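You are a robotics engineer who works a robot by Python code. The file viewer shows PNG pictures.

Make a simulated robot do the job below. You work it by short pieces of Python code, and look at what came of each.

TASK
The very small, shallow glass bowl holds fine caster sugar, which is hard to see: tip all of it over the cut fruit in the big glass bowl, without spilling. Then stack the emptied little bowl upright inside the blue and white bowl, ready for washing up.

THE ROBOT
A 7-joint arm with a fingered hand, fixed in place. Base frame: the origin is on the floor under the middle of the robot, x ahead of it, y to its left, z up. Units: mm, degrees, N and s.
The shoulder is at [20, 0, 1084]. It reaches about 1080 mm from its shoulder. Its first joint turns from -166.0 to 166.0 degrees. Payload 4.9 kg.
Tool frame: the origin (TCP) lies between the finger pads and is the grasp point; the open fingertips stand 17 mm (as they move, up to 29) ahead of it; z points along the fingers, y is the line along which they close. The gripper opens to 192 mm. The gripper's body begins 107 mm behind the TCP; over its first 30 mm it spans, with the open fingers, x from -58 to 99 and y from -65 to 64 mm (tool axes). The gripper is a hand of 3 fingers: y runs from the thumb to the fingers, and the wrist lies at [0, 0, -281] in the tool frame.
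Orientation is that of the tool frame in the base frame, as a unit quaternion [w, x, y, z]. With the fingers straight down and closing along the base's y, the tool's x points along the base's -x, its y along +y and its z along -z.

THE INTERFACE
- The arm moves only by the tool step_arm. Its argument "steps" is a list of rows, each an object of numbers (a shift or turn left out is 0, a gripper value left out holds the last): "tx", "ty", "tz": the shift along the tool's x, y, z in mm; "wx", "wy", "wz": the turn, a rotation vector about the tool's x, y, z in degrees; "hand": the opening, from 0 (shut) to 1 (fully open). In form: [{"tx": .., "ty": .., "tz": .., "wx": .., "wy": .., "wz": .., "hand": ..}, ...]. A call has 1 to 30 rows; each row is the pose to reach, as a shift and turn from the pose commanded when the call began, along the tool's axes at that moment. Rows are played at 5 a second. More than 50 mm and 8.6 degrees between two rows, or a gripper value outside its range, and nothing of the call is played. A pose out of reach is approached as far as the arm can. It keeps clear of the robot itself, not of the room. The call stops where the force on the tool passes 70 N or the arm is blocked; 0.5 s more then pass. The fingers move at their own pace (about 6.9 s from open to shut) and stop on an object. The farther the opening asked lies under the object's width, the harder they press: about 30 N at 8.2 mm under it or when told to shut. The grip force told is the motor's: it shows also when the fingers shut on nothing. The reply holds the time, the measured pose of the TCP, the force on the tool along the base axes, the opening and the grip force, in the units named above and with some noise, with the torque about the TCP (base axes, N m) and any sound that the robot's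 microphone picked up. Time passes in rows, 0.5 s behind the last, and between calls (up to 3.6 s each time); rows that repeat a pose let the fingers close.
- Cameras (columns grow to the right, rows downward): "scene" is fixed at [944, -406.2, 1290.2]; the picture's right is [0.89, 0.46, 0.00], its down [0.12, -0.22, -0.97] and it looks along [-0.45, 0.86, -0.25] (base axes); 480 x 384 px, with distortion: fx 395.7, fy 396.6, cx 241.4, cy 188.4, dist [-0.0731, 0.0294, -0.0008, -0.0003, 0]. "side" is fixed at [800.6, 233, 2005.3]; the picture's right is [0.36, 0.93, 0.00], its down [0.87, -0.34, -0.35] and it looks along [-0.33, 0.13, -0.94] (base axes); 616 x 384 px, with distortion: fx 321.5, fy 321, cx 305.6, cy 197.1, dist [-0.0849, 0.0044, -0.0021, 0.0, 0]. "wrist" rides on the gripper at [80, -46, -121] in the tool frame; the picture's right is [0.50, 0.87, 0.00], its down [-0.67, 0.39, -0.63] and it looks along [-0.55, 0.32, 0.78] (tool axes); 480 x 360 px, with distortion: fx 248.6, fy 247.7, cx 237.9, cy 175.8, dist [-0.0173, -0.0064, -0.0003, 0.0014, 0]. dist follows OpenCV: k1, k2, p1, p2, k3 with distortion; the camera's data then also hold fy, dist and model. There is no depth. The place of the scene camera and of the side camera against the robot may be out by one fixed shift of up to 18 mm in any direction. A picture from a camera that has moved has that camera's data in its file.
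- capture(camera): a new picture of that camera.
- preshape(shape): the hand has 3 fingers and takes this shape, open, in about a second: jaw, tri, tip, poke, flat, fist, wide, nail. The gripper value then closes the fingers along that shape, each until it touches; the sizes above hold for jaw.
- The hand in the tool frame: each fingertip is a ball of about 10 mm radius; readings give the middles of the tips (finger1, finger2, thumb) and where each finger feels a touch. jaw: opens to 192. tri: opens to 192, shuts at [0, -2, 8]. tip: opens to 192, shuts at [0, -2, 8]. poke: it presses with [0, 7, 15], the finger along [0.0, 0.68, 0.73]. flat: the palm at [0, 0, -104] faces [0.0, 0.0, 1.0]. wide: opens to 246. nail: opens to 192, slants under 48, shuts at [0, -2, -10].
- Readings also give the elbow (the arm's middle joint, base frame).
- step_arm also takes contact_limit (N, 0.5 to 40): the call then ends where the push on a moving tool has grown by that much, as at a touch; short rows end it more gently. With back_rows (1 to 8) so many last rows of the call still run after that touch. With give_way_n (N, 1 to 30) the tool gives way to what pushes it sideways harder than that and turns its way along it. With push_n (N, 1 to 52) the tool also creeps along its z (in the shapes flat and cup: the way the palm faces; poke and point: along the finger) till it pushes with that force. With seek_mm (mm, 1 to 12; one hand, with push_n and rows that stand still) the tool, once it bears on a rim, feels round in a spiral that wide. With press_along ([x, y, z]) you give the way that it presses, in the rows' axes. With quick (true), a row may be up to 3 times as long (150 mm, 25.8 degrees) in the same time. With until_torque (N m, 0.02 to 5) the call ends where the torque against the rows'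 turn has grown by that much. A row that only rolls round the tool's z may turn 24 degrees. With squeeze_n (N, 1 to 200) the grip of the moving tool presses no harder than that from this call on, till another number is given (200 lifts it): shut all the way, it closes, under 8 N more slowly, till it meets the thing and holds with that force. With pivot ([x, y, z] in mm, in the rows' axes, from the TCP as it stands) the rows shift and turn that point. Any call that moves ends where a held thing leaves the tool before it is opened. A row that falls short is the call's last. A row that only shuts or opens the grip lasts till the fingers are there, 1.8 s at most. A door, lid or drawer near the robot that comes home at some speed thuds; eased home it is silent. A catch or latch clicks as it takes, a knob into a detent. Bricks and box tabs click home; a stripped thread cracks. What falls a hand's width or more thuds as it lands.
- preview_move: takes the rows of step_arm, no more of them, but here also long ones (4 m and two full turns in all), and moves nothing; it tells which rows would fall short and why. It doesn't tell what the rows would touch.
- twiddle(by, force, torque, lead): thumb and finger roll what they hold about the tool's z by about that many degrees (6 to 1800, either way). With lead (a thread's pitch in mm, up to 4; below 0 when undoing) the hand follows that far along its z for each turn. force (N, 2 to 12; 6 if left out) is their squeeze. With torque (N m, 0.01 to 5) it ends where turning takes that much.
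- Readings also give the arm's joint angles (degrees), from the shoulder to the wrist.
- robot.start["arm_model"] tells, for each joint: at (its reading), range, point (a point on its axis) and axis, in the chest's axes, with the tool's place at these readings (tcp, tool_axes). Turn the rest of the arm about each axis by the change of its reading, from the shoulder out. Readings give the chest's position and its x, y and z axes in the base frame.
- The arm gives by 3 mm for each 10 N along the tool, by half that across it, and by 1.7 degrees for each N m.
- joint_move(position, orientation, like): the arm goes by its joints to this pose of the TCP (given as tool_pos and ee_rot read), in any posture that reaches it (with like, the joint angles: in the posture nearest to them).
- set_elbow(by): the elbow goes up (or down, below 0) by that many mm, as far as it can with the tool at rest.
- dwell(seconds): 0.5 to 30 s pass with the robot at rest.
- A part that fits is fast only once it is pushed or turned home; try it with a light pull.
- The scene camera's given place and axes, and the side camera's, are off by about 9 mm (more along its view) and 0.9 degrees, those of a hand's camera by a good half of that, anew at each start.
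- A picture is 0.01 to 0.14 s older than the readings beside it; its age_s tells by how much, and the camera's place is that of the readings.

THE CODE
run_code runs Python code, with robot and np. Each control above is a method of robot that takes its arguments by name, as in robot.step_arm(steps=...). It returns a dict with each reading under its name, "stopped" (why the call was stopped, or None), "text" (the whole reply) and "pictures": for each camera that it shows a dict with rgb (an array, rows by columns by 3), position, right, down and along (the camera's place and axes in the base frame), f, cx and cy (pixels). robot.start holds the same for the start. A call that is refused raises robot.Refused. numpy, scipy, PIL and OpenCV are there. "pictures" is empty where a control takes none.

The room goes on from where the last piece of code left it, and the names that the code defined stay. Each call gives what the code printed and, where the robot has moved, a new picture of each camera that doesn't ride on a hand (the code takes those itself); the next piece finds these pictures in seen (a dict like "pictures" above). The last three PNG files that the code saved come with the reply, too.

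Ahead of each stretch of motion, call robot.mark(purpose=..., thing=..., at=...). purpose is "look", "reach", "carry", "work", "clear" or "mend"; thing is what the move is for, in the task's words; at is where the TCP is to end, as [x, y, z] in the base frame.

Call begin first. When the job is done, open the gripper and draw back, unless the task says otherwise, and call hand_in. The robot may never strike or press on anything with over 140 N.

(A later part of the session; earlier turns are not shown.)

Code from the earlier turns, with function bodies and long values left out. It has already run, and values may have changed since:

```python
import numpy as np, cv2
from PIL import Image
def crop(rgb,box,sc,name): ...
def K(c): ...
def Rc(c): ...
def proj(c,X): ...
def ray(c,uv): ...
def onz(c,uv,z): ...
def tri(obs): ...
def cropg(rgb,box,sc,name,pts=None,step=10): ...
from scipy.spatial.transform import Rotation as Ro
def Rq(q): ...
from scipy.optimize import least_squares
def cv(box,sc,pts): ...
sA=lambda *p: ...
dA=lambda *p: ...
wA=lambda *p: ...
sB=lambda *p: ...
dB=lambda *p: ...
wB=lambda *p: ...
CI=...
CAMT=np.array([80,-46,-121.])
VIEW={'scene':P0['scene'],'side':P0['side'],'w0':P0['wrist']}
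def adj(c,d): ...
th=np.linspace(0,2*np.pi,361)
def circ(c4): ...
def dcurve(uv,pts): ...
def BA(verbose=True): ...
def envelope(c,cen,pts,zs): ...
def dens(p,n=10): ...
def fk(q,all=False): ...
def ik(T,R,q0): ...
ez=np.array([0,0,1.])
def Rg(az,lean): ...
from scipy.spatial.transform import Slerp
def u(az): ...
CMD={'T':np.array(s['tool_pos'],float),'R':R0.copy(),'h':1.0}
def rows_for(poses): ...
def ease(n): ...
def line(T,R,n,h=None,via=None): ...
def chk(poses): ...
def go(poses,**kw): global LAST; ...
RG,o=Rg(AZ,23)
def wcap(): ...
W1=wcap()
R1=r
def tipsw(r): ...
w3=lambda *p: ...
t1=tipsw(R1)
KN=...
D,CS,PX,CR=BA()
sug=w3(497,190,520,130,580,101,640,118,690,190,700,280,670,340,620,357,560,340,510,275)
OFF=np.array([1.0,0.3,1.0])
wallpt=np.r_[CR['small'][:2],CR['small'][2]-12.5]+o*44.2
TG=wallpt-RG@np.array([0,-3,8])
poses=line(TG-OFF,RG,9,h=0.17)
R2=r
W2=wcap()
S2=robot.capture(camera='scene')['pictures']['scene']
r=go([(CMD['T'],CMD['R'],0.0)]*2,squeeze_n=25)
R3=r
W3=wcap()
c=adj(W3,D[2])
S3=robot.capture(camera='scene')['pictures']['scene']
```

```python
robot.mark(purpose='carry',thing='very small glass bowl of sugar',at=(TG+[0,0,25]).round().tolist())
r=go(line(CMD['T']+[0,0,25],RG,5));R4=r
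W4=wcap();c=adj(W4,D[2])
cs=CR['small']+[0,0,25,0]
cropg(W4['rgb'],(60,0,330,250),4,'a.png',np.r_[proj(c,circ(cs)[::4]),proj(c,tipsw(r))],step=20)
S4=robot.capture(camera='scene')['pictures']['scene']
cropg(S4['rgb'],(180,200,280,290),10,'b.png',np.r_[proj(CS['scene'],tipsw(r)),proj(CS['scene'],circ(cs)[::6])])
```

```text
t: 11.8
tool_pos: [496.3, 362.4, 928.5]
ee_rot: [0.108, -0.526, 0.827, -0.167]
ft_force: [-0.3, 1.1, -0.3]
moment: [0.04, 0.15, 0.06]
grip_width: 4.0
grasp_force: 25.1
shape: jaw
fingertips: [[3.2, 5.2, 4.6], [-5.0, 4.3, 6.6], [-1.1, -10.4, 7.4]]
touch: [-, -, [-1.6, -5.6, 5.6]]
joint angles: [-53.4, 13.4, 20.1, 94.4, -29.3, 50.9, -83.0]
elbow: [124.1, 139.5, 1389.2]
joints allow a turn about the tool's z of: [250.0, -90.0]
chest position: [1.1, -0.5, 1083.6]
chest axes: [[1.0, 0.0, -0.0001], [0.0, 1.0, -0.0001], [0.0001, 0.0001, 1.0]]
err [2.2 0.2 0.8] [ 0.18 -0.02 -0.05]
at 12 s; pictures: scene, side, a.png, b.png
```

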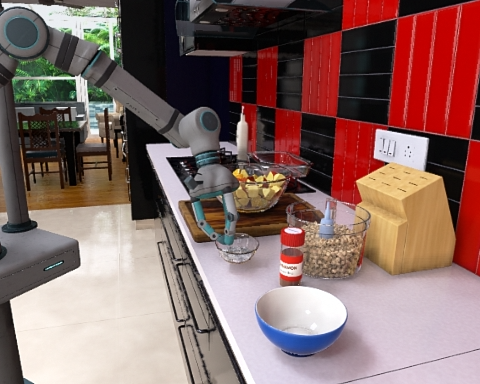

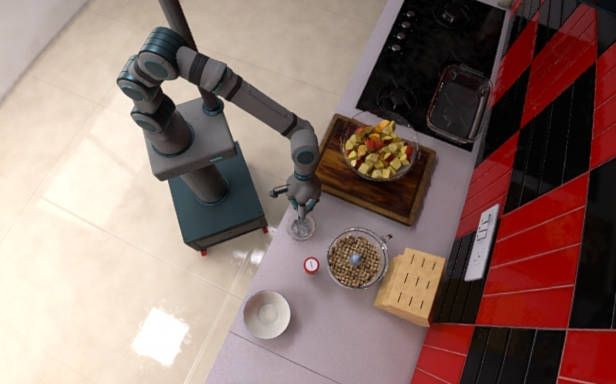

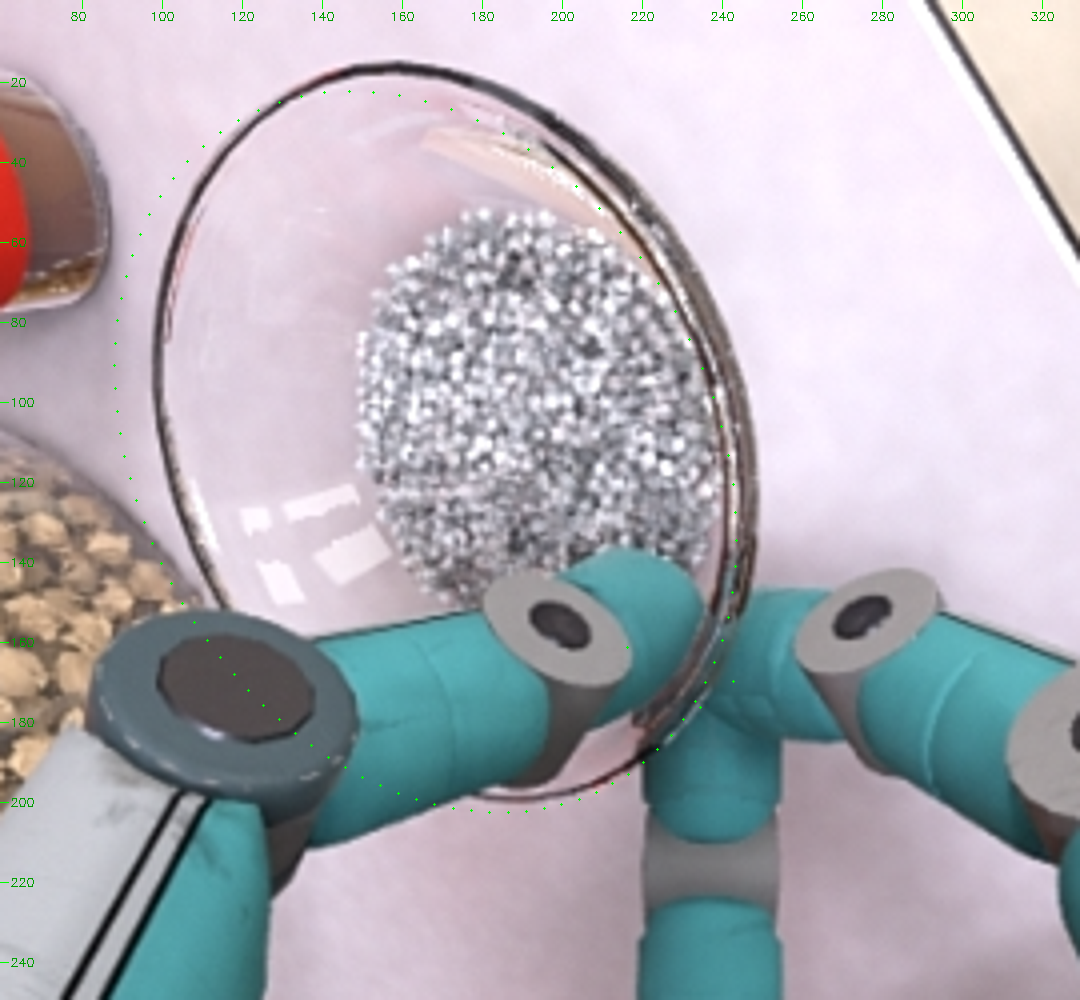

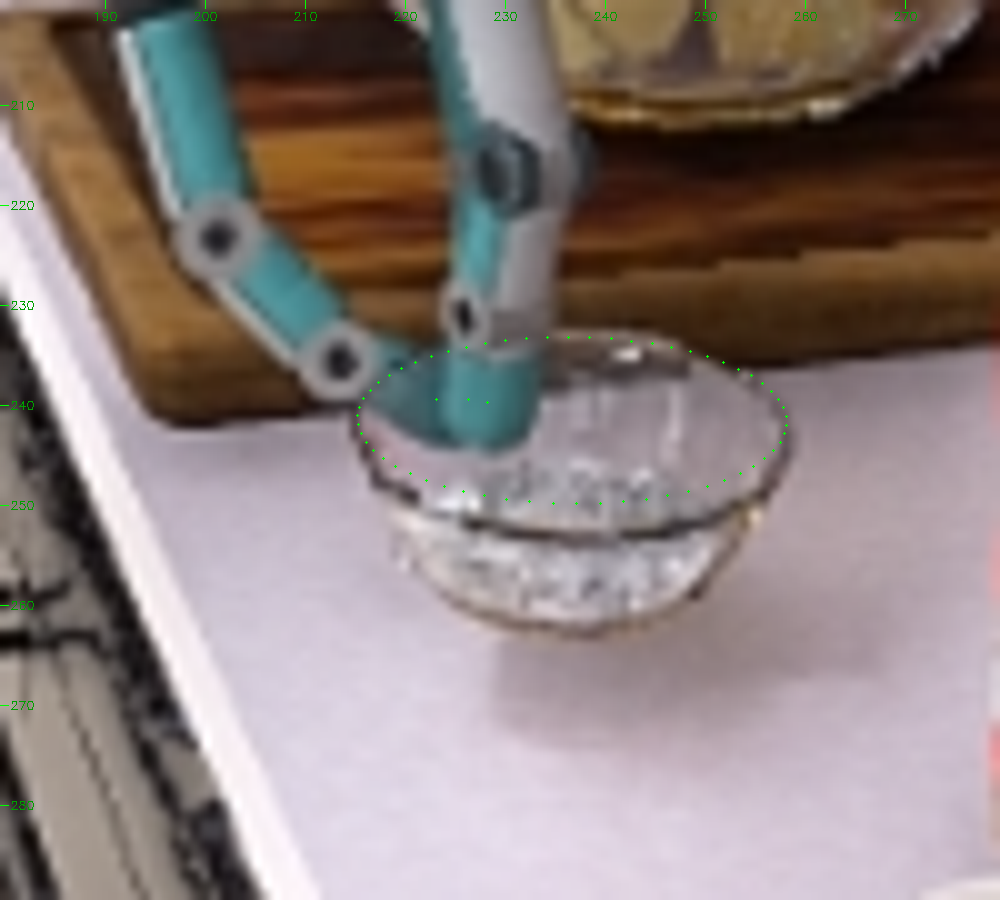

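```python
from scipy.ndimage import map_coordinates,gaussian_filter
def toolcam(W,r):
    c=adj(W,D[2]);T=np.array(r['tool_pos']);R=Rq(r['ee_rot']);c2=dict(c)
    c2['position']=R.T@(c['position']-T)
    for k in('right','down','along'): c2[k]=R.T@c[k]
    return c2
TC=toolcam(W3,R3);print(TC['position'],toolcam(W4,R4)['position'],toolcam(W2,R2)['position'])
Rt3=Rq(R3['ee_rot']);T3=np.array(R3['tool_pos'])
cen0=Rt3.T@(CR['small'][:3]-T3);B0=Rt3.T@np.c_[np.cross(o,ez),o,ez]  # bowl axes in tool: x tangent, y toward pinch, z up
PIV=np.array([0,-2.5,6.5])
def bowlpose(x):
    Rr=Ro.from_rotvec(np.radians(x[:3])).as_matrix();return PIV+Rr@(cen0-PIV)+x[3:6],Rr@B0
def rim(x,r=49.8):
    c,B=bowlpose(x);return c+np.c_[r*np.cos(th),r*np.sin(th),0*th]@B.T
def fitrim(W,x0,rng=(8,4,2.5)):
    g=gaussian_filter(np.asarray(W['rgb']).astype(float).mean(2),0.6);x=np.array(x0,float)
    rgb=np.asarray(W['rgb']).astype(float)
    for R_ in rng:
        uv=proj(TC,rim(x));tn=np.gradient(uv,axis=0);n=np.c_[tn[:,1],-tn[:,0]];n/=np.linalg.norm(n,axis=1)[:,None]
        pts=[]
        for i in range(0,360,4):
            U,V=uv[i]
            if (V>140 and U<186) or (U>205 and V<188) or V<2: continue
            ts=np.arange(-R_,R_+.01,.25);sm=lambda d:map_coordinates(g,[V+(ts+d)*n[i,1],U+(ts+d)*n[i,0]],order=1,mode='nearest')
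            sc=np.minimum(sm(-2.5),sm(2.5))-sm(0);j=sc.argmax()
            if sc[j]>12: pts.append(uv[i]+ts[j]*n[i])
        pts=np.array(pts)
        x=least_squares(lambda x:np.r_[dcurve(proj(TC,rim(x)),pts),x[3:]*[1,1,.5],x[:3]*.02],x,loss='soft_l1',f_scale=.7).x
    return x,pts
x3,_=fitrim(W3,np.zeros(6));x4,pp=fitrim(W4,[-5,0,0,0,0,0]);W5=wcap();x5,_=fitrim(W5,x4)
print(x3.round(2),x4.round(2),x5.round(2),sep='\n')
cropg(W5['rgb'],(60,0,330,250),4,'a.png',proj(TC,rim(x5))[::4],step=20)
c_,B_=bowlpose(x5);print(c_,RG@B_[:,2],'lip',c_-50*B_[:,1])
```

```text
[  78.14184403  -44.03978196 -112.98251373] [  79.49283851  -42.82666054 -111.33222228] [  78.10257803  -44.11788005 -112.94814766]
[-1.5   1.06  1.04 -0.    0.46 -2.65]
[-4.81  0.52  2.45  0.   -0.15 -2.91]
[-6.47 -0.22 13.29  0.05 -0.31 -1.76]
[ 10.36636578 -46.93110242  16.77093859] [ 0.04735107 -0.13581551  0.98960195] lip [ 20.45712361 -89.33639293  41.26518165]
at 16 s; pictures: a.png
```

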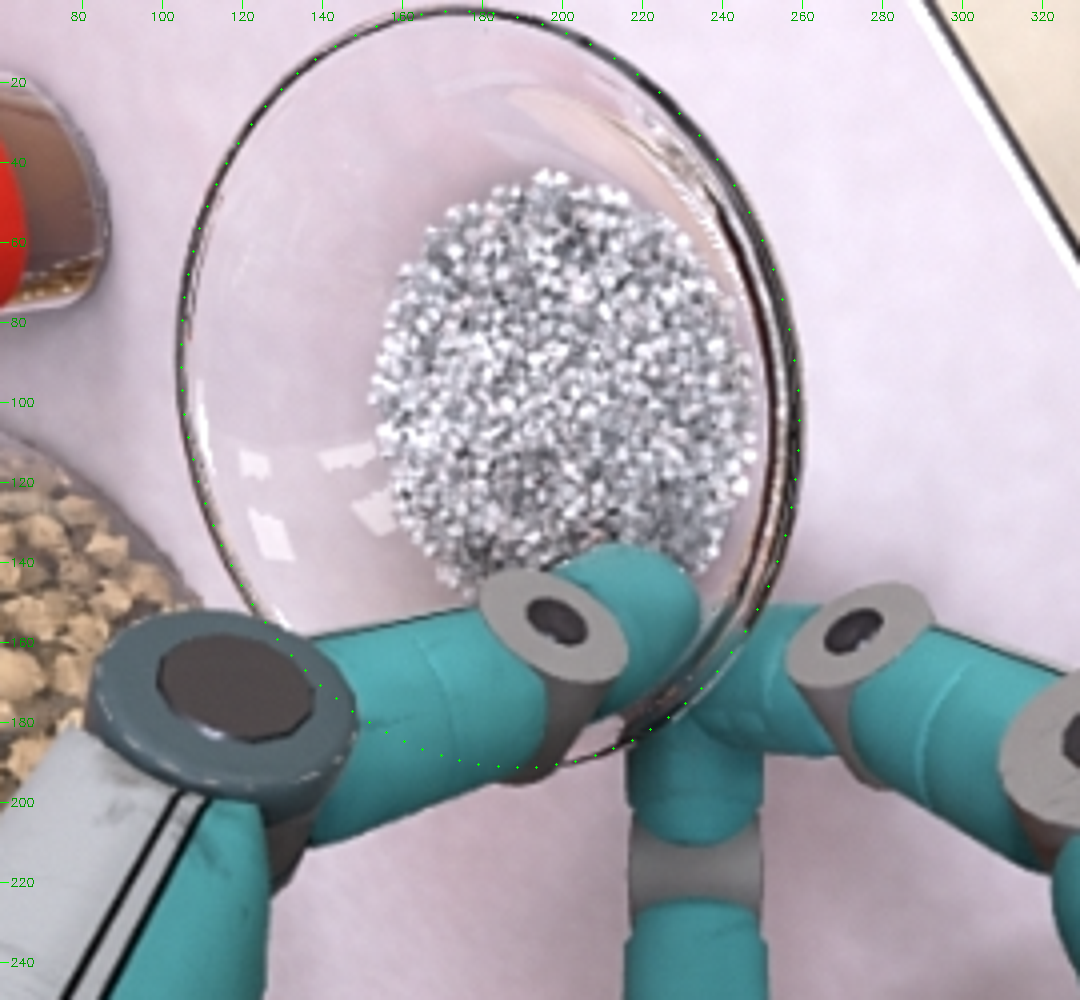

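```python
W6=wcap();x6,_=fitrim(W6,x5);print(x6.round(2))
r=robot.dwell(seconds=0.5);print(r['text'])
W7=wcap();x7,_=fitrim(W7,x6);print(x7.round(2))
cropg(W7['rgb'],(60,0,330,250),4,'a.png',proj(TC,rim(x7))[::4],step=20)
S4=robot.capture(camera='scene')['pictures']['scene']
cropg(S4['rgb'],(180,200,280,290),10,'b.png')
```

```text
[-7.24 -0.12 15.51  0.09 -0.27 -2.17]
t: 20.6
tool_pos: [496.3, 362.4, 928.1]
ee_rot: [0.108, -0.526, 0.827, -0.167]
ft_force: [-0.5, -0.2, -0.6]
mean force: [-0.08, 0.12, -0.97]
moment: [0.05, 0.05, -0.01]
grip_width: 3.7
grasp_force: 24.4
shape: jaw
fingertips: [[0.0, 4.7, 3.9], [-8.1, 2.8, 5.9], [-0.2, -11.9, 7.8]]
touch: [-, -, [-2.7, -6.1, 5.4]]
joint angles: [-53.4, 13.5, 20.1, 94.4, -29.3, 50.9, -82.9]
elbow: [124.2, 139.9, 1387.8]
chest position: [1.1, -0.5, 1083.6]
chest axes: [[1.0, 0.0, -0.0001], [0.0, 1.0, -0.0001], [0.0001, 0.0001, 1.0]]
[-6.98 -0.91 15.94  0.1  -0.33 -0.74]
at 21 s; pictures: scene, side, a.png, b.png
```

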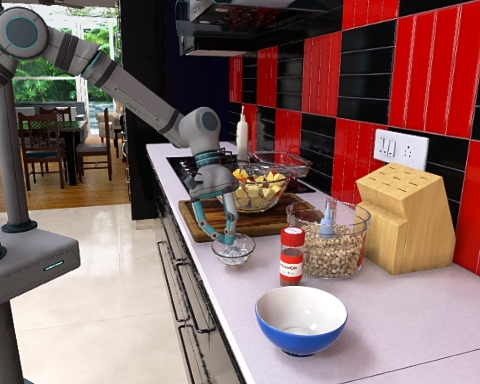

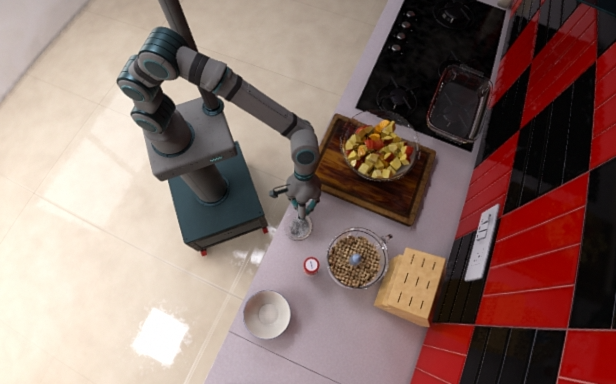

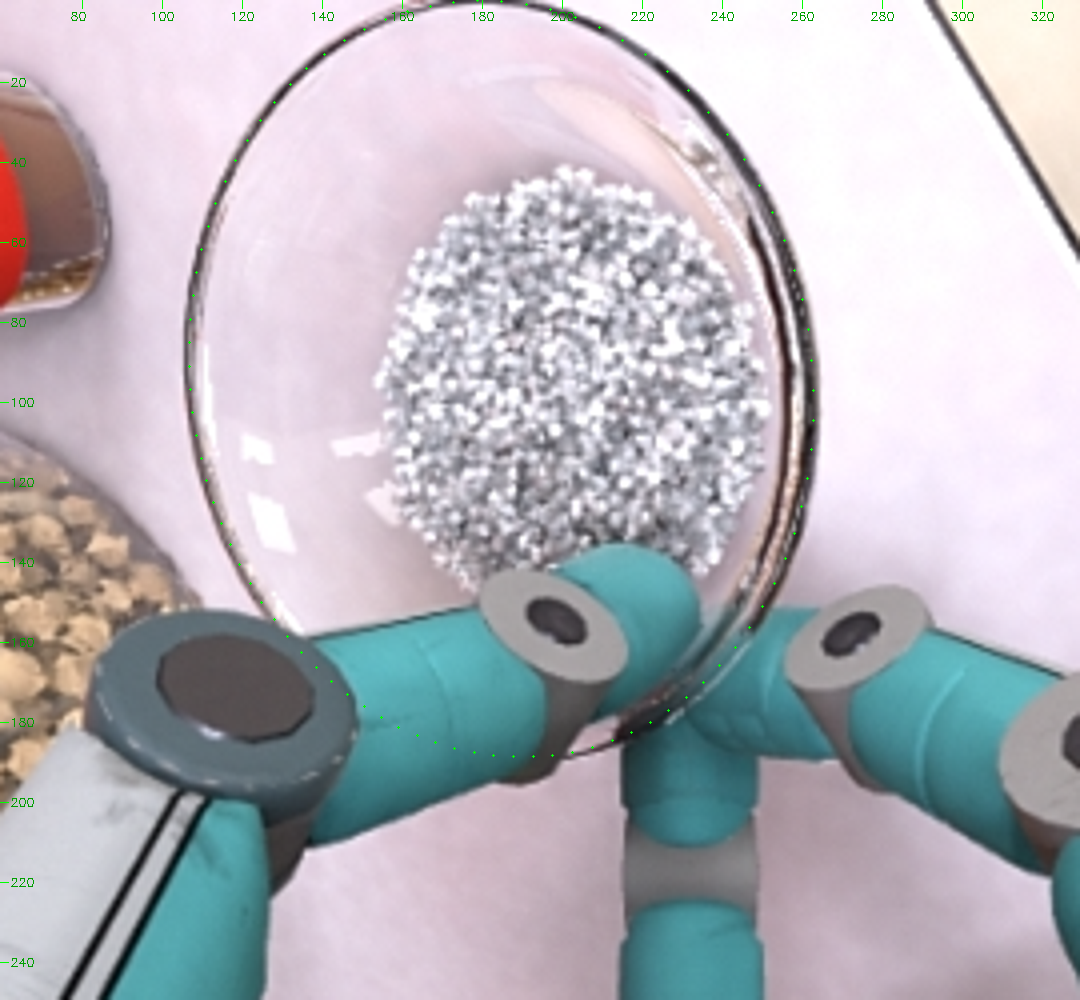

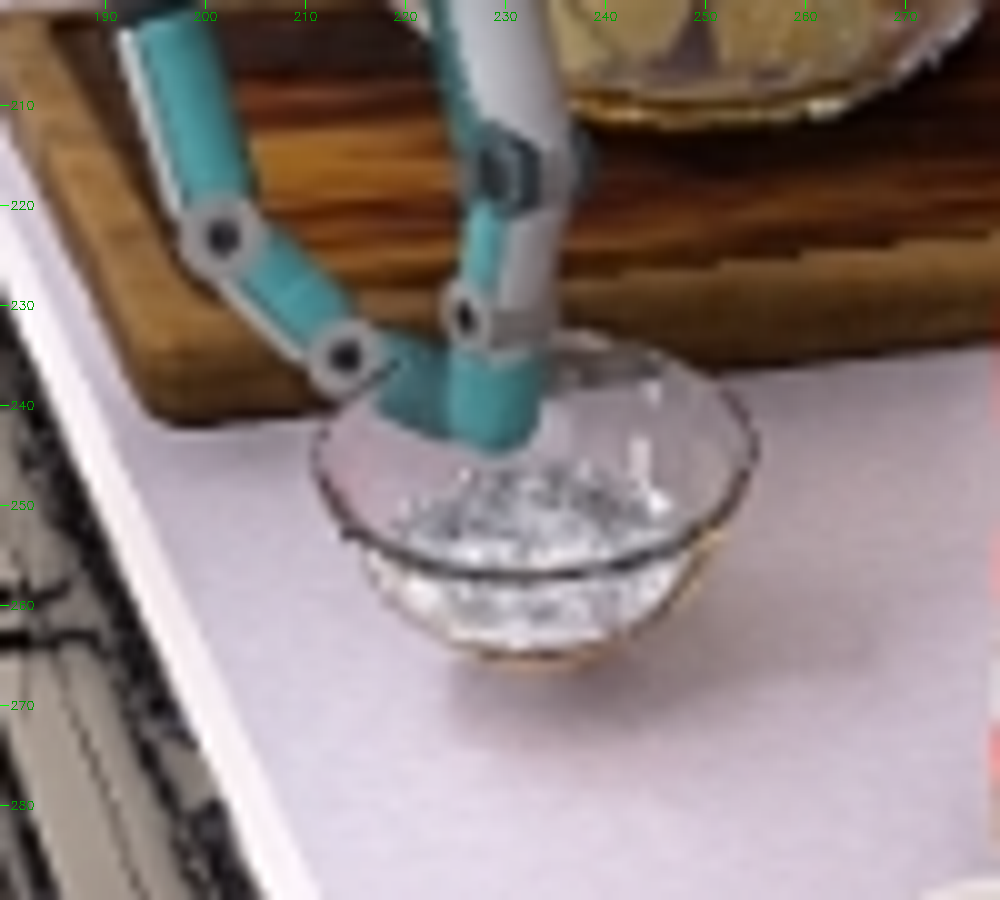

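```python
W8=wcap();x8,_=fitrim(W8,x7);print(x8.round(2))
XB=(x6+x7+x8)/3
def Bw(az,tilt):
    oo=u(az);t=np.radians(tilt);y=np.cos(t)*oo+np.sin(t)*ez;z=np.cos(t)*ez-np.sin(t)*oo;return np.c_[np.cross(y,z),y,z]
def tool_for(Bworld,pt_b,pt_w,x=None):
    c,B=bowlpose(XB if x is None else x);R=Bworld@B.T;return pt_w-R@(c+B@np.array(pt_b,float)),R
LIP=[0,-50,0]
from scipy.interpolate import PchipInterpolator as PI
kt=[0,15,30,45,60,75,90,105,135]
f_az=PI(kt,[146,142,136,128,120,116,115,115,115])
f_near=PI(kt,[95,84,70,50,26,10,0,-8,-14])
f_z=PI(kt,[1082,1076,1066,1056,1047,1043,1042,1042,1046])
def pourpose(t):
    lip=np.r_[CR['big'][:2],float(f_z(t))]-float(f_near(t))*u(66)
    return tool_for(Bw(float(f_az(t)),t),LIP,lip)
c_,B_=bowlpose(XB);Bn=RG@B_;print('now az',np.degrees(np.arctan2(Bn[1,1],Bn[0,1])),'tilt',np.degrees(np.arccos(Bn[2,2])))
q=np.array(r['joint angles'])
for t in (0,15,30,38,45,52,60,75,90,105,120,130):
    T,R=pourpose(t);q,e=ik(T,R,q);W=fk(q,1)[2][5];cam=T+R@CAMT
    print(t,T.round(),q.round(),round(e,1),W.round(),np.linalg.norm(W-[21,0,1084]).round(),'cen',(T+R@c_-CR['big'][:3]).round(),'cam',np.linalg.norm(cam[:2]-CR['big'][:2]).round(),cam[2].round())
T,R=pourpose(0)
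carry=line(T,R,18,via=np.r_[CMD['T'][:2]+[-10,10],1100]);chk(carry)
for T_,R_,_ in carry:
    cc=T_+R_@c_;print((np.linalg.norm(cc[:2]-CR['big'][:2])-139).round(),(np.linalg.norm(T_[:2]-CR['big'][:2])-139).round(),(cc[2]-40-1015).round(),end=' | ')
print(robot.preview_move(steps=rows_for(carry[2::3]+[(*pourpose(t),None) for t in range(10,131,10)]))['text'])
```

```text
[-7.21 -1.42 17.85  0.07 -0.2  -0.87]
now az 140.7400532410388 tilt 9.952629056790258
0 [ 261.  663. 1073.] [-85.  60.  -5.  35. -27. 104. -81.] 0.1 [ 144.  741. 1317.] 786.0 cen [-80. -59.  67.] cam 181.0 1211.0
15 [ 271.  678. 1094.] [-80.  69. -12.  20. -14. 109. -82.] 3.8 [ 211.  717. 1364.] 793.0 cen [-72. -47.  74.] cam 154.0 1228.0
30 [ 289.  693. 1109.] [-74.  67. -12.  18.  -0. 106. -78.] 8.4 [ 284.  682. 1387.] 792.0 cen [-60. -34.  76.] cam 131.0 1230.0
38 [ 302.  702. 1116.] [-71.  67. -12.  17.   7. 104. -75.] 7.7 [ 323.  663. 1392.] 791.0 cen [-51. -25.  77.] cam 122.0 1226.0
45 [ 315.  709. 1121.] [-68.  67. -12.  16.  13. 101. -73.] 4.1 [ 357.  646. 1391.] 790.0 cen [-42. -18.  77.] cam 117.0 1220.0
52 [ 329.  715. 1125.] [-65.  61. -10.  24.  19.  93. -72.] 0.0 [ 387.  628. 1386.] 787.0 cen [-33. -10.  76.] cam 114.0 1212.0
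60 [ 344.  720. 1130.] [-62.  52.  -6.  35.  25.  83. -74.] 0.0 [ 413.  598. 1373.] 771.0 cen [-23.  -2.  76.] cam 115.0 1201.0
75 [ 364.  715. 1138.] [-56.  41.  -1.  50.  41.  70. -84.] 0.0 [ 450.  536. 1337.] 732.0 cen [-10.   2.  77.] cam 127.0 1176.0
90 [ 379.  702. 1142.] [-49.  36.   3.  58.  60.  66. -99.] 0.0 [ 481.  481. 1283.] 695.0 cen [ 0.  0. 77.] cam 145.0 1145.0
105 [ 394.  685. 1141.] [ -43.   35.    7.   62.   79.   69. -116.] 0.0 [ 507.  439. 1214.] 668.0 cen [ 9. -4. 76.] cam 158.0 1108.0
120 [ 406.  666. 1134.] [ -39.   37.   11.   64.   95.   77. -129.] 0.0 [ 524.  411. 1135.] 651.0 cen [ 16. -12.  72.] cam 165.0 1068.0
130 [ 413.  654. 1127.] [ -37.   41.   13.   64.  104.   84. -136.] 0.0 [ 529.  402. 1079.] 648.0 cen [ 19. -17.  69.] cam 166.0 1041.0
max step 40.7 1.0
255.0 211.0 -123.0 | 254.0 210.0 -114.0 | 251.0 207.0 -101.0 | 246.0 202.0 -84.0 | 238.0 194.0 -66.0 | 225.0 182.0 -48.0 | 207.0 165.0 -30.0 | 184.0 143.0 -14.0 | 156.0 117.0 0.0 | 125.0 88.0 12.0 | 90.0 56.0 20.0 | 54.0 26.0 26.0 | 21.0 -0.0 29.0 | -8.0 -17.0 30.0 | -27.0 -23.0 29.0 | -37.0 -20.0 28.0 | -39.0 -15.0 27.0 | -40.0 -13.0 27.0 | would fall short: row 8, 9, 10, 11 (row 8: the arm is stretched; short by 20.0 mm and 10.0 degrees; another posture of the arm reaches the last pose)
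fingertips at the last pose, as now bent (base frame): [[412.0, 655.0, 1134.0], [418.0, 662.0, 1133.0], [413.0, 663.0, 1118.0]]
at 26 s; pictures: scene, side
```

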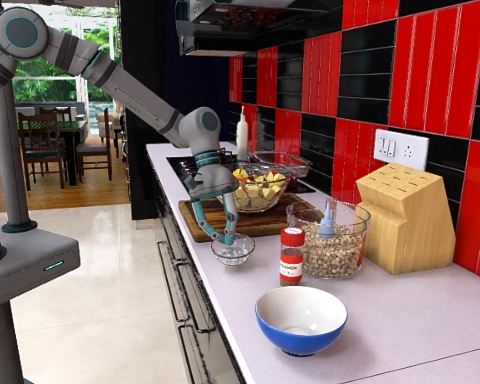

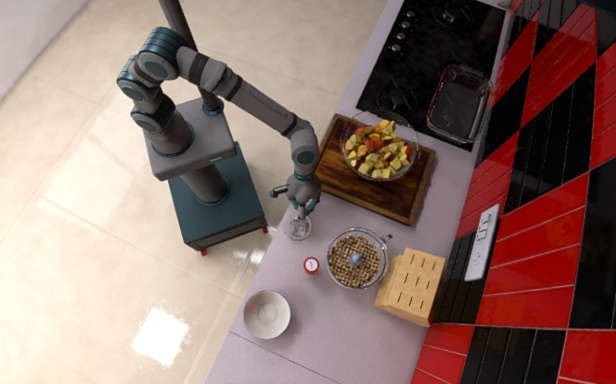

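```python
W9=wcap();x9,_=fitrim(W9,x8);print(x9.round(2))
def disc(W,c0):
    g=np.asarray(W['rgb']).astype(float);c0=np.array(c0,float)
    yy,xx=np.mgrid[:360,:480]
    for _ in range(3):
        m=((xx-c0[0])**2+(yy-c0[1])**2<10**2)*np.clip(115-g[...,1],0,40)
        c0=np.array([(m*xx).sum(),(m*yy).sum()])/m.sum()
    return c0
ims=[]
for W in (W3,W4,W5,W6,W7,W8,W9):
    print(disc(W,(199,155)).round(2),disc(W,(273,156)).round(2))
for W in (W3,W5,W7,W9):
    ims.append(cv2.resize(np.asarray(W['rgb'])[120:220,180:300],None,fx=5,fy=5,interpolation=cv2.INTER_CUBIC))
Image.fromarray(np.vstack([np.hstack(ims[:2]),np.hstack(ims[2:])])).save('a.png')
```

```text
[-7.39 -1.91 19.38  0.06 -0.17 -0.71]
[200.66 156.26] [275.67 152.74]
[199.68 155.78] [274.86 153.73]
[198.94 154.88] [272.64 157.19]
[198.83 154.79] [272.26 157.8 ]
[198.82 154.8 ] [272.16 157.92]
[198.8  154.75] [272.09 158.12]
[198.76 154.74] [271.88 158.44]
at 30 s; pictures: a.png
```

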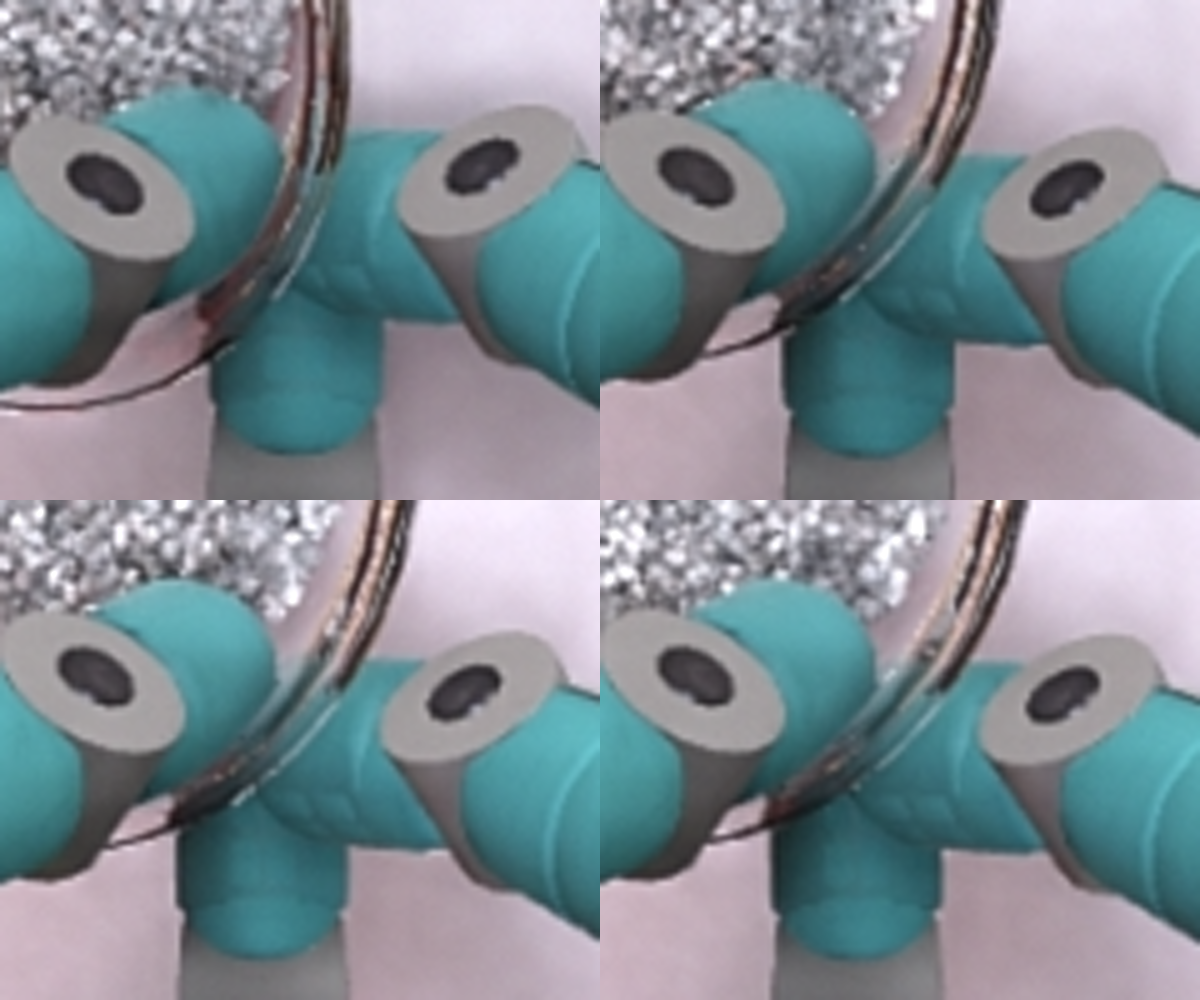

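```python
W10=wcap();x10,_=fitrim(W10,x9,rng=(4,2.5));print(x10.round(2))
assert abs(x10[2]-x9[2])<2.5 and x10[5]<1.5 and x10[0]>-10
XB=x10+[0,-.5,2,0,0,0];c_,B_=bowlpose(XB)
f_az=PI(kt,[144,141,135,126,117,113,112,112,112])
f_near=PI(kt,[118,113,104,78,32,10,0,-8,-14])
def timed(path,n,smooth=0,wdeg=3.5):
    from scipy.ndimage import gaussian_filter1d
    Ts=np.array([p[0] for p in path]);Rs=Ro.from_matrix([p[1] for p in path])
    d=np.r_[0,np.cumsum(np.hypot(np.linalg.norm(np.diff(Ts,axis=0),axis=1),wdeg*np.degrees((Rs[:-1].inv()*Rs[1:]).magnitude()))+1e-6)]
    sl=Slerp(d,Rs);ss=np.clip(ease(n)*d[-1],0,d[-1])
    return [(np.array([np.interp(s_,d,Ts[:,k]) for k in range(3)]),sl(s_).as_matrix(),None) for s_ in ss]
def bez(Pts,Ra,Rb,n=60,fr=lambda e:e):
    from scipy.special import comb
    sl=Slerp([0,1],Ro.from_matrix([Ra,Rb]));m=len(Pts)-1
    return [(sum(comb(m,i)*e**i*(1-e)**(m-i)*np.array(Pts[i],float) for i in range(m+1)),sl(fr(e)).as_matrix()) for e in np.linspace(0,1,n)]
T,R=pourpose(8)
path=bez([CMD['T'],CMD['T']+[-5,5,190],T+[20,-130,-5],T],CMD['R'],R)+[pourpose(t) for t in np.arange(9,36,1.)]
carry=timed(path,24);chk(carry)
for T_,R_,_ in carry:
    cc=T_+R_@c_;print((np.linalg.norm(cc[:2]-CR['big'][:2])-139).round(),(cc[2]-42-1015).round(),np.degrees(np.arccos((R_@B_)[2,2])).round(),np.linalg.norm(T_-281*R_[:,2]-[21,0,1084]).round(),end=' | ')
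print([np.linalg.norm(pourpose(t)[0]-281*pourpose(t)[1][:,2]-[21,0,1084]).round() for t in range(35,70,5)])
pv=robot.preview_move(steps=rows_for(carry[1::2]+[(*pourpose(t),None) for t in range(40,131,6)]))['text'];print(pv)
if 'every row is in reach' in pv:
    robot.mark(purpose='carry',thing='very small glass bowl of sugar',at=carry[-1][0].round().tolist())
    r=go(carry);R11=r
    W11=wcap();x11,_=fitrim(W11,x10);print(x11.round(2))
    cropg(W11['rgb'],(0,0,480,360),3,'a.png',np.r_[proj(TC,rim(x11))[::4],proj(adj(W11,D[2]),circ(CR['big'])[::2])],step=20)
    cropg(robot.capture(camera='scene')['pictures']['scene']['rgb'],(150,70,310,230),6,'b.png')
```

```text
[-7.58 -2.03 19.98  0.06 -0.16 -0.68]
max step 35.8 6.7
257.0 -126.0 13.0 564.0 | 256.0 -118.0 13.0 566.0 | 255.0 -105.0 13.0 569.0 | 251.0 -87.0 12.0 574.0 | 244.0 -67.0 12.0 580.0 | 233.0 -45.0 12.0 588.0 | 216.0 -25.0 11.0 596.0 | 195.0 -7.0 11.0 606.0 | 170.0 7.0 10.0 616.0 | 144.0 16.0 10.0 629.0 | 116.0 23.0 9.0 642.0 | 89.0 27.0 9.0 658.0 | 63.0 29.0 9.0 677.0 | 38.0 29.0 8.0 697.0 | 16.0 29.0 8.0 721.0 | -3.0 29.0 8.0 746.0 | -21.0 29.0 8.0 773.0 | -27.0 31.0 14.0 780.0 | -32.0 33.0 20.0 780.0 | -37.0 34.0 25.0 780.0 | -41.0 34.0 30.0 779.0 | -45.0 34.0 33.0 779.0 | -48.0 34.0 34.0 779.0 | -50.0 34.0 35.0 779.0 | [np.float64(779.0), np.float64(779.0), np.float64(777.0), np.float64(776.0), np.float64(775.0), np.float64(769.0), np.float64(758.0)]
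every row is in reach
fingertips at the last pose, as now bent (base frame): [[409.0, 654.0, 1134.0], [416.0, 660.0, 1133.0], [412.0, 662.0, 1118.0]]
t: 38.9
tool_pos: [286.1, 670.6, 1114.1]
ee_rot: [-0.015, -0.531, 0.847, 0.033]
ft_force: [0.2, 0.5, -0.9]
moment: [0.05, 0.05, 0.01]
grip_width: 3.8
grasp_force: 24.8
shape: jaw
fingertips: [[-0.5, 4.6, 1.9], [-8.9, 0.8, 6.1], [-0.2, -11.9, 7.8]]
touch: [-, -, [-2.3, -7.3, 6.4]]
joint angles: [-72.2, 53.1, -5.8, 32.5, 4.1, 99.1, -81.2]
elbow: [110.0, 289.6, 1284.7]
joints allow a turn about the tool's z of: [250.0, -90.0]
chest position: [1.0, -0.4, 1083.6]
chest axes: [[1.0, 0.0, 0.0], [0.0, 1.0, -0.0002], [0.0, 0.0002, 1.0]]
err [1.3 2.  0.3] [-0.15 -0.14 -0.03]
[-7.43 -6.44 27.14  0.1  -0.13 -0.76]
at 40 s; pictures: scene, side, a.png, b.png
```

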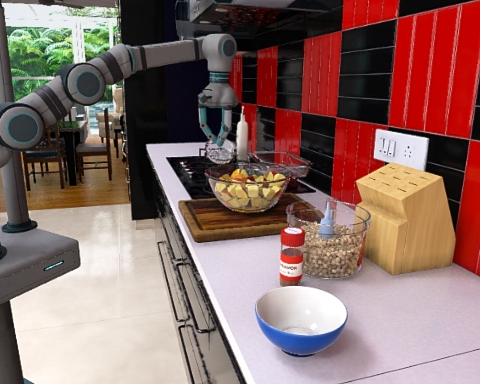

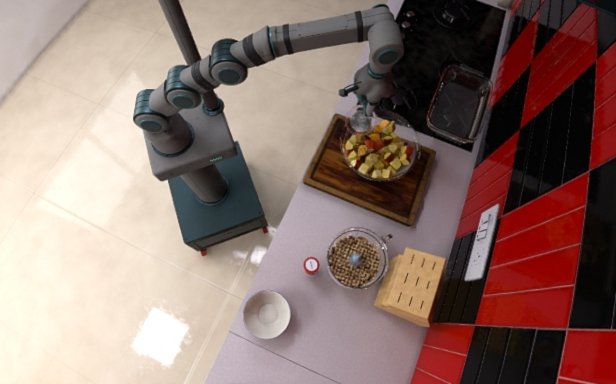

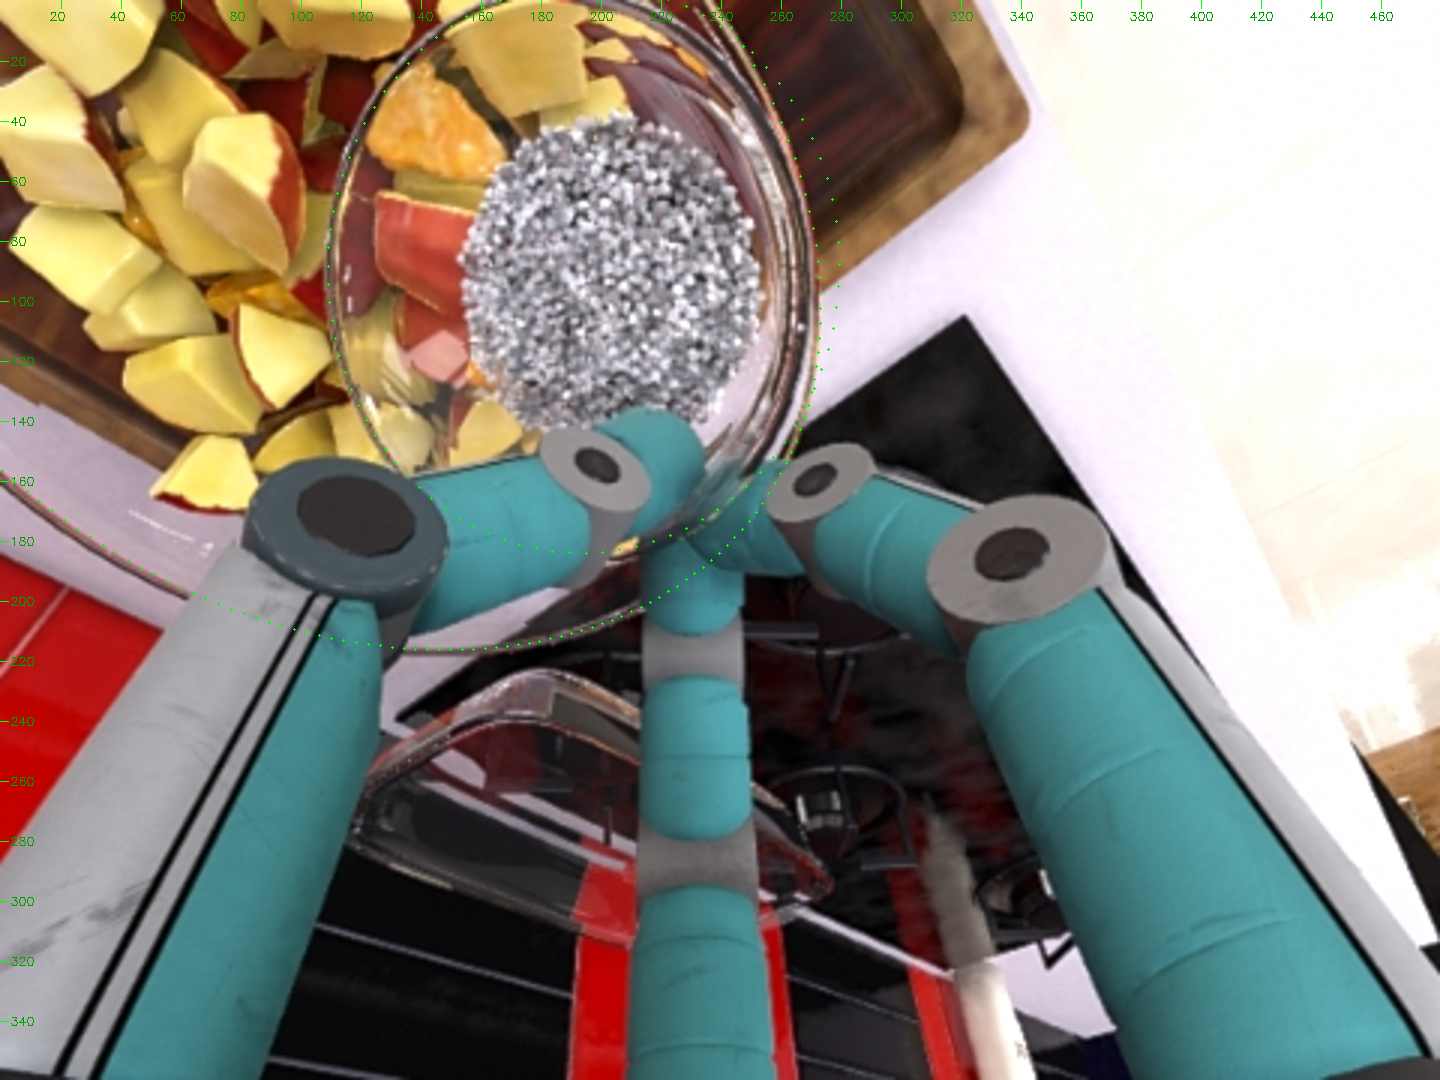

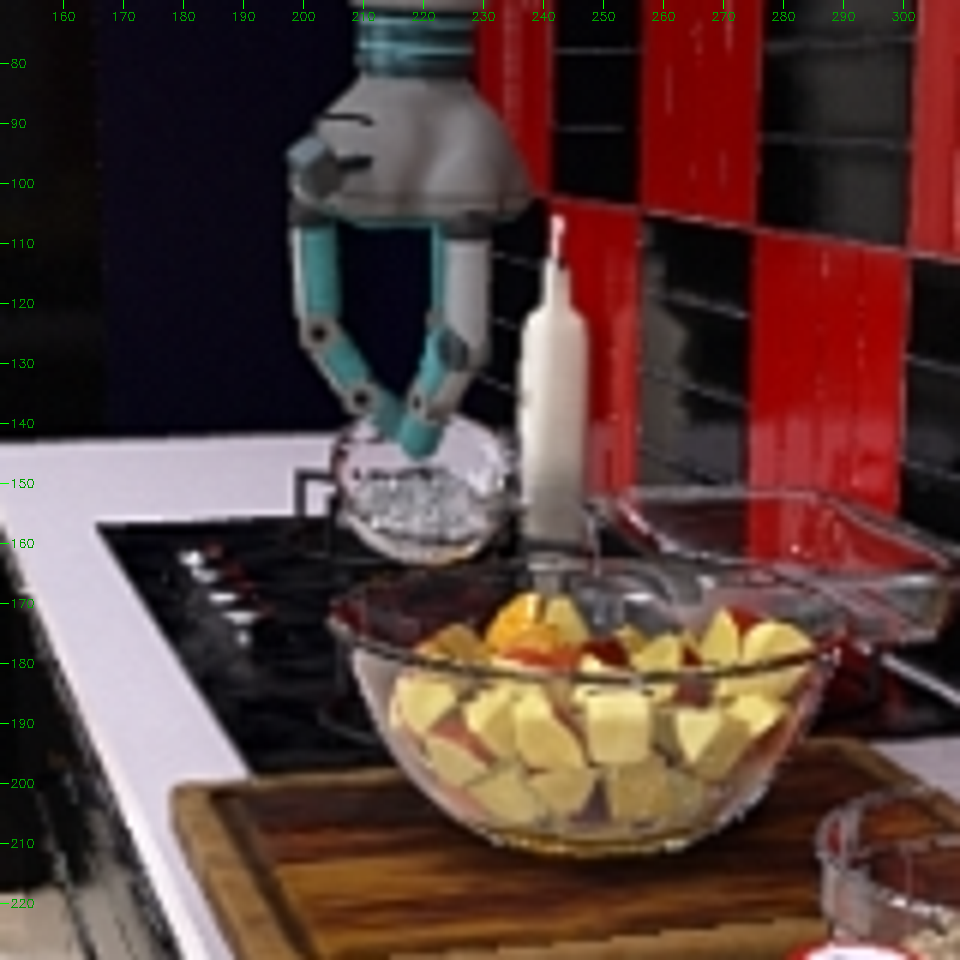

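```python
W12=wcap();x12,_=fitrim(W12,x11,rng=(4,2.5));print(x12.round(2))
assert abs(x12[2]-x11[2])<6 and x12[5]<2.5
Told,Rold=CMD['T'].copy(),CMD['R'].copy()
XB=x12.copy();c_,B_=bowlpose(XB)
f_z=PI(kt,[1082,1076,1066,1056,1046,1041,1040,1043,1062])
T35,R35=pourpose(35);dT=Told-T35;dR=Ro.from_matrix(Rold@R35.T).as_rotvec()
def pp2(t):
    T,R=pourpose(t);w=np.clip((58-t)/23,0,1);return T+w*dT,Ro.from_rotvec(w*dR).as_matrix()@R
ts=PI([0,2,7,26,29,30],[35,39,56,112,120.5,122])(np.arange(1,31))
pour=[(*pp2(t),None) for t in ts];chk(pour)
cl=[]
for T_,R_,_ in pour:
    cam=T_+R_@CAMT;cl.append(np.hypot(max(0,np.linalg.norm(cam[:2]-CR['big'][:2])-139),cam[2]-1015))
print('cam clearance',np.round(cl[-6:]))
pv=robot.preview_move(steps=rows_for(pour))['text'];print(pv)
if 'every row is in reach' in pv and min(cl)>42:
    robot.mark(purpose='work',thing='caster sugar over the cut fruit',at=pour[-1][0].round().tolist())
    r=go(pour);R13=r
    W13=wcap();x13,_=fitrim(W13,x12);print(x13.round(2))
    cropg(W13['rgb'],(0,0,480,360),3,'a.png',np.r_[proj(TC,rim(x13))[::4]],step=20)
    cropg(robot.capture(camera='scene')['pictures']['scene']['rgb'],(170,90,330,250),6,'b.png')
    cropg(robot.capture(camera='side')['pictures']['side']['rgb'],(300,80,460,240),6,'c.png')
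```

```text
[-7.7  -6.19 27.06  0.11 -0.17 -0.99]
max step 14.0 3.9
cam clearance [81. 75. 69. 62. 57. 54.]
every row is in reach
fingertips at the last pose, as now bent (base frame): [[404.0, 664.0, 1147.0], [411.0, 672.0, 1148.0], [408.0, 671.0, 1131.0]]
t: 50.6
tool_pos: [405.8, 662.5, 1141.7]
ee_rot: [0.006, -0.318, 0.63, 0.708]
ft_force: [0.1, -0.4, -0.2]
moment: [-0.03, 0.04, 0.01]
grip_width: 3.3
grasp_force: 25.2
shape: jaw
fingertips: [[-0.5, 4.6, 1.9], [-10.3, 0.8, 5.4], [-0.1, -12.2, 8.9]]
touch: [-, [-5.1, -1.4, 7.4], [-2.8, -6.9, 6.8]]
joint angles: [-38.3, 36.2, 14.0, 60.5, 94.6, 78.8, -138.4]
elbow: [234.3, 165.3, 1315.2]
joints allow a turn about the tool's z of: [310.0, -30.0]
chest position: [1.1, -0.5, 1083.6]
chest axes: [[1.0, 0.0, -0.0001], [0.0, 1.0, -0.0001], [0.0001, 0.0001, 1.0]]
err [ 0.5 -0.1  0.7] [-0.06 -0.01  0.13]
[ -2.19 -14.41  44.7   -0.02   0.04  -0.01]
at 52 s; pictures: scene, side, a.png, b.png, c.png
```

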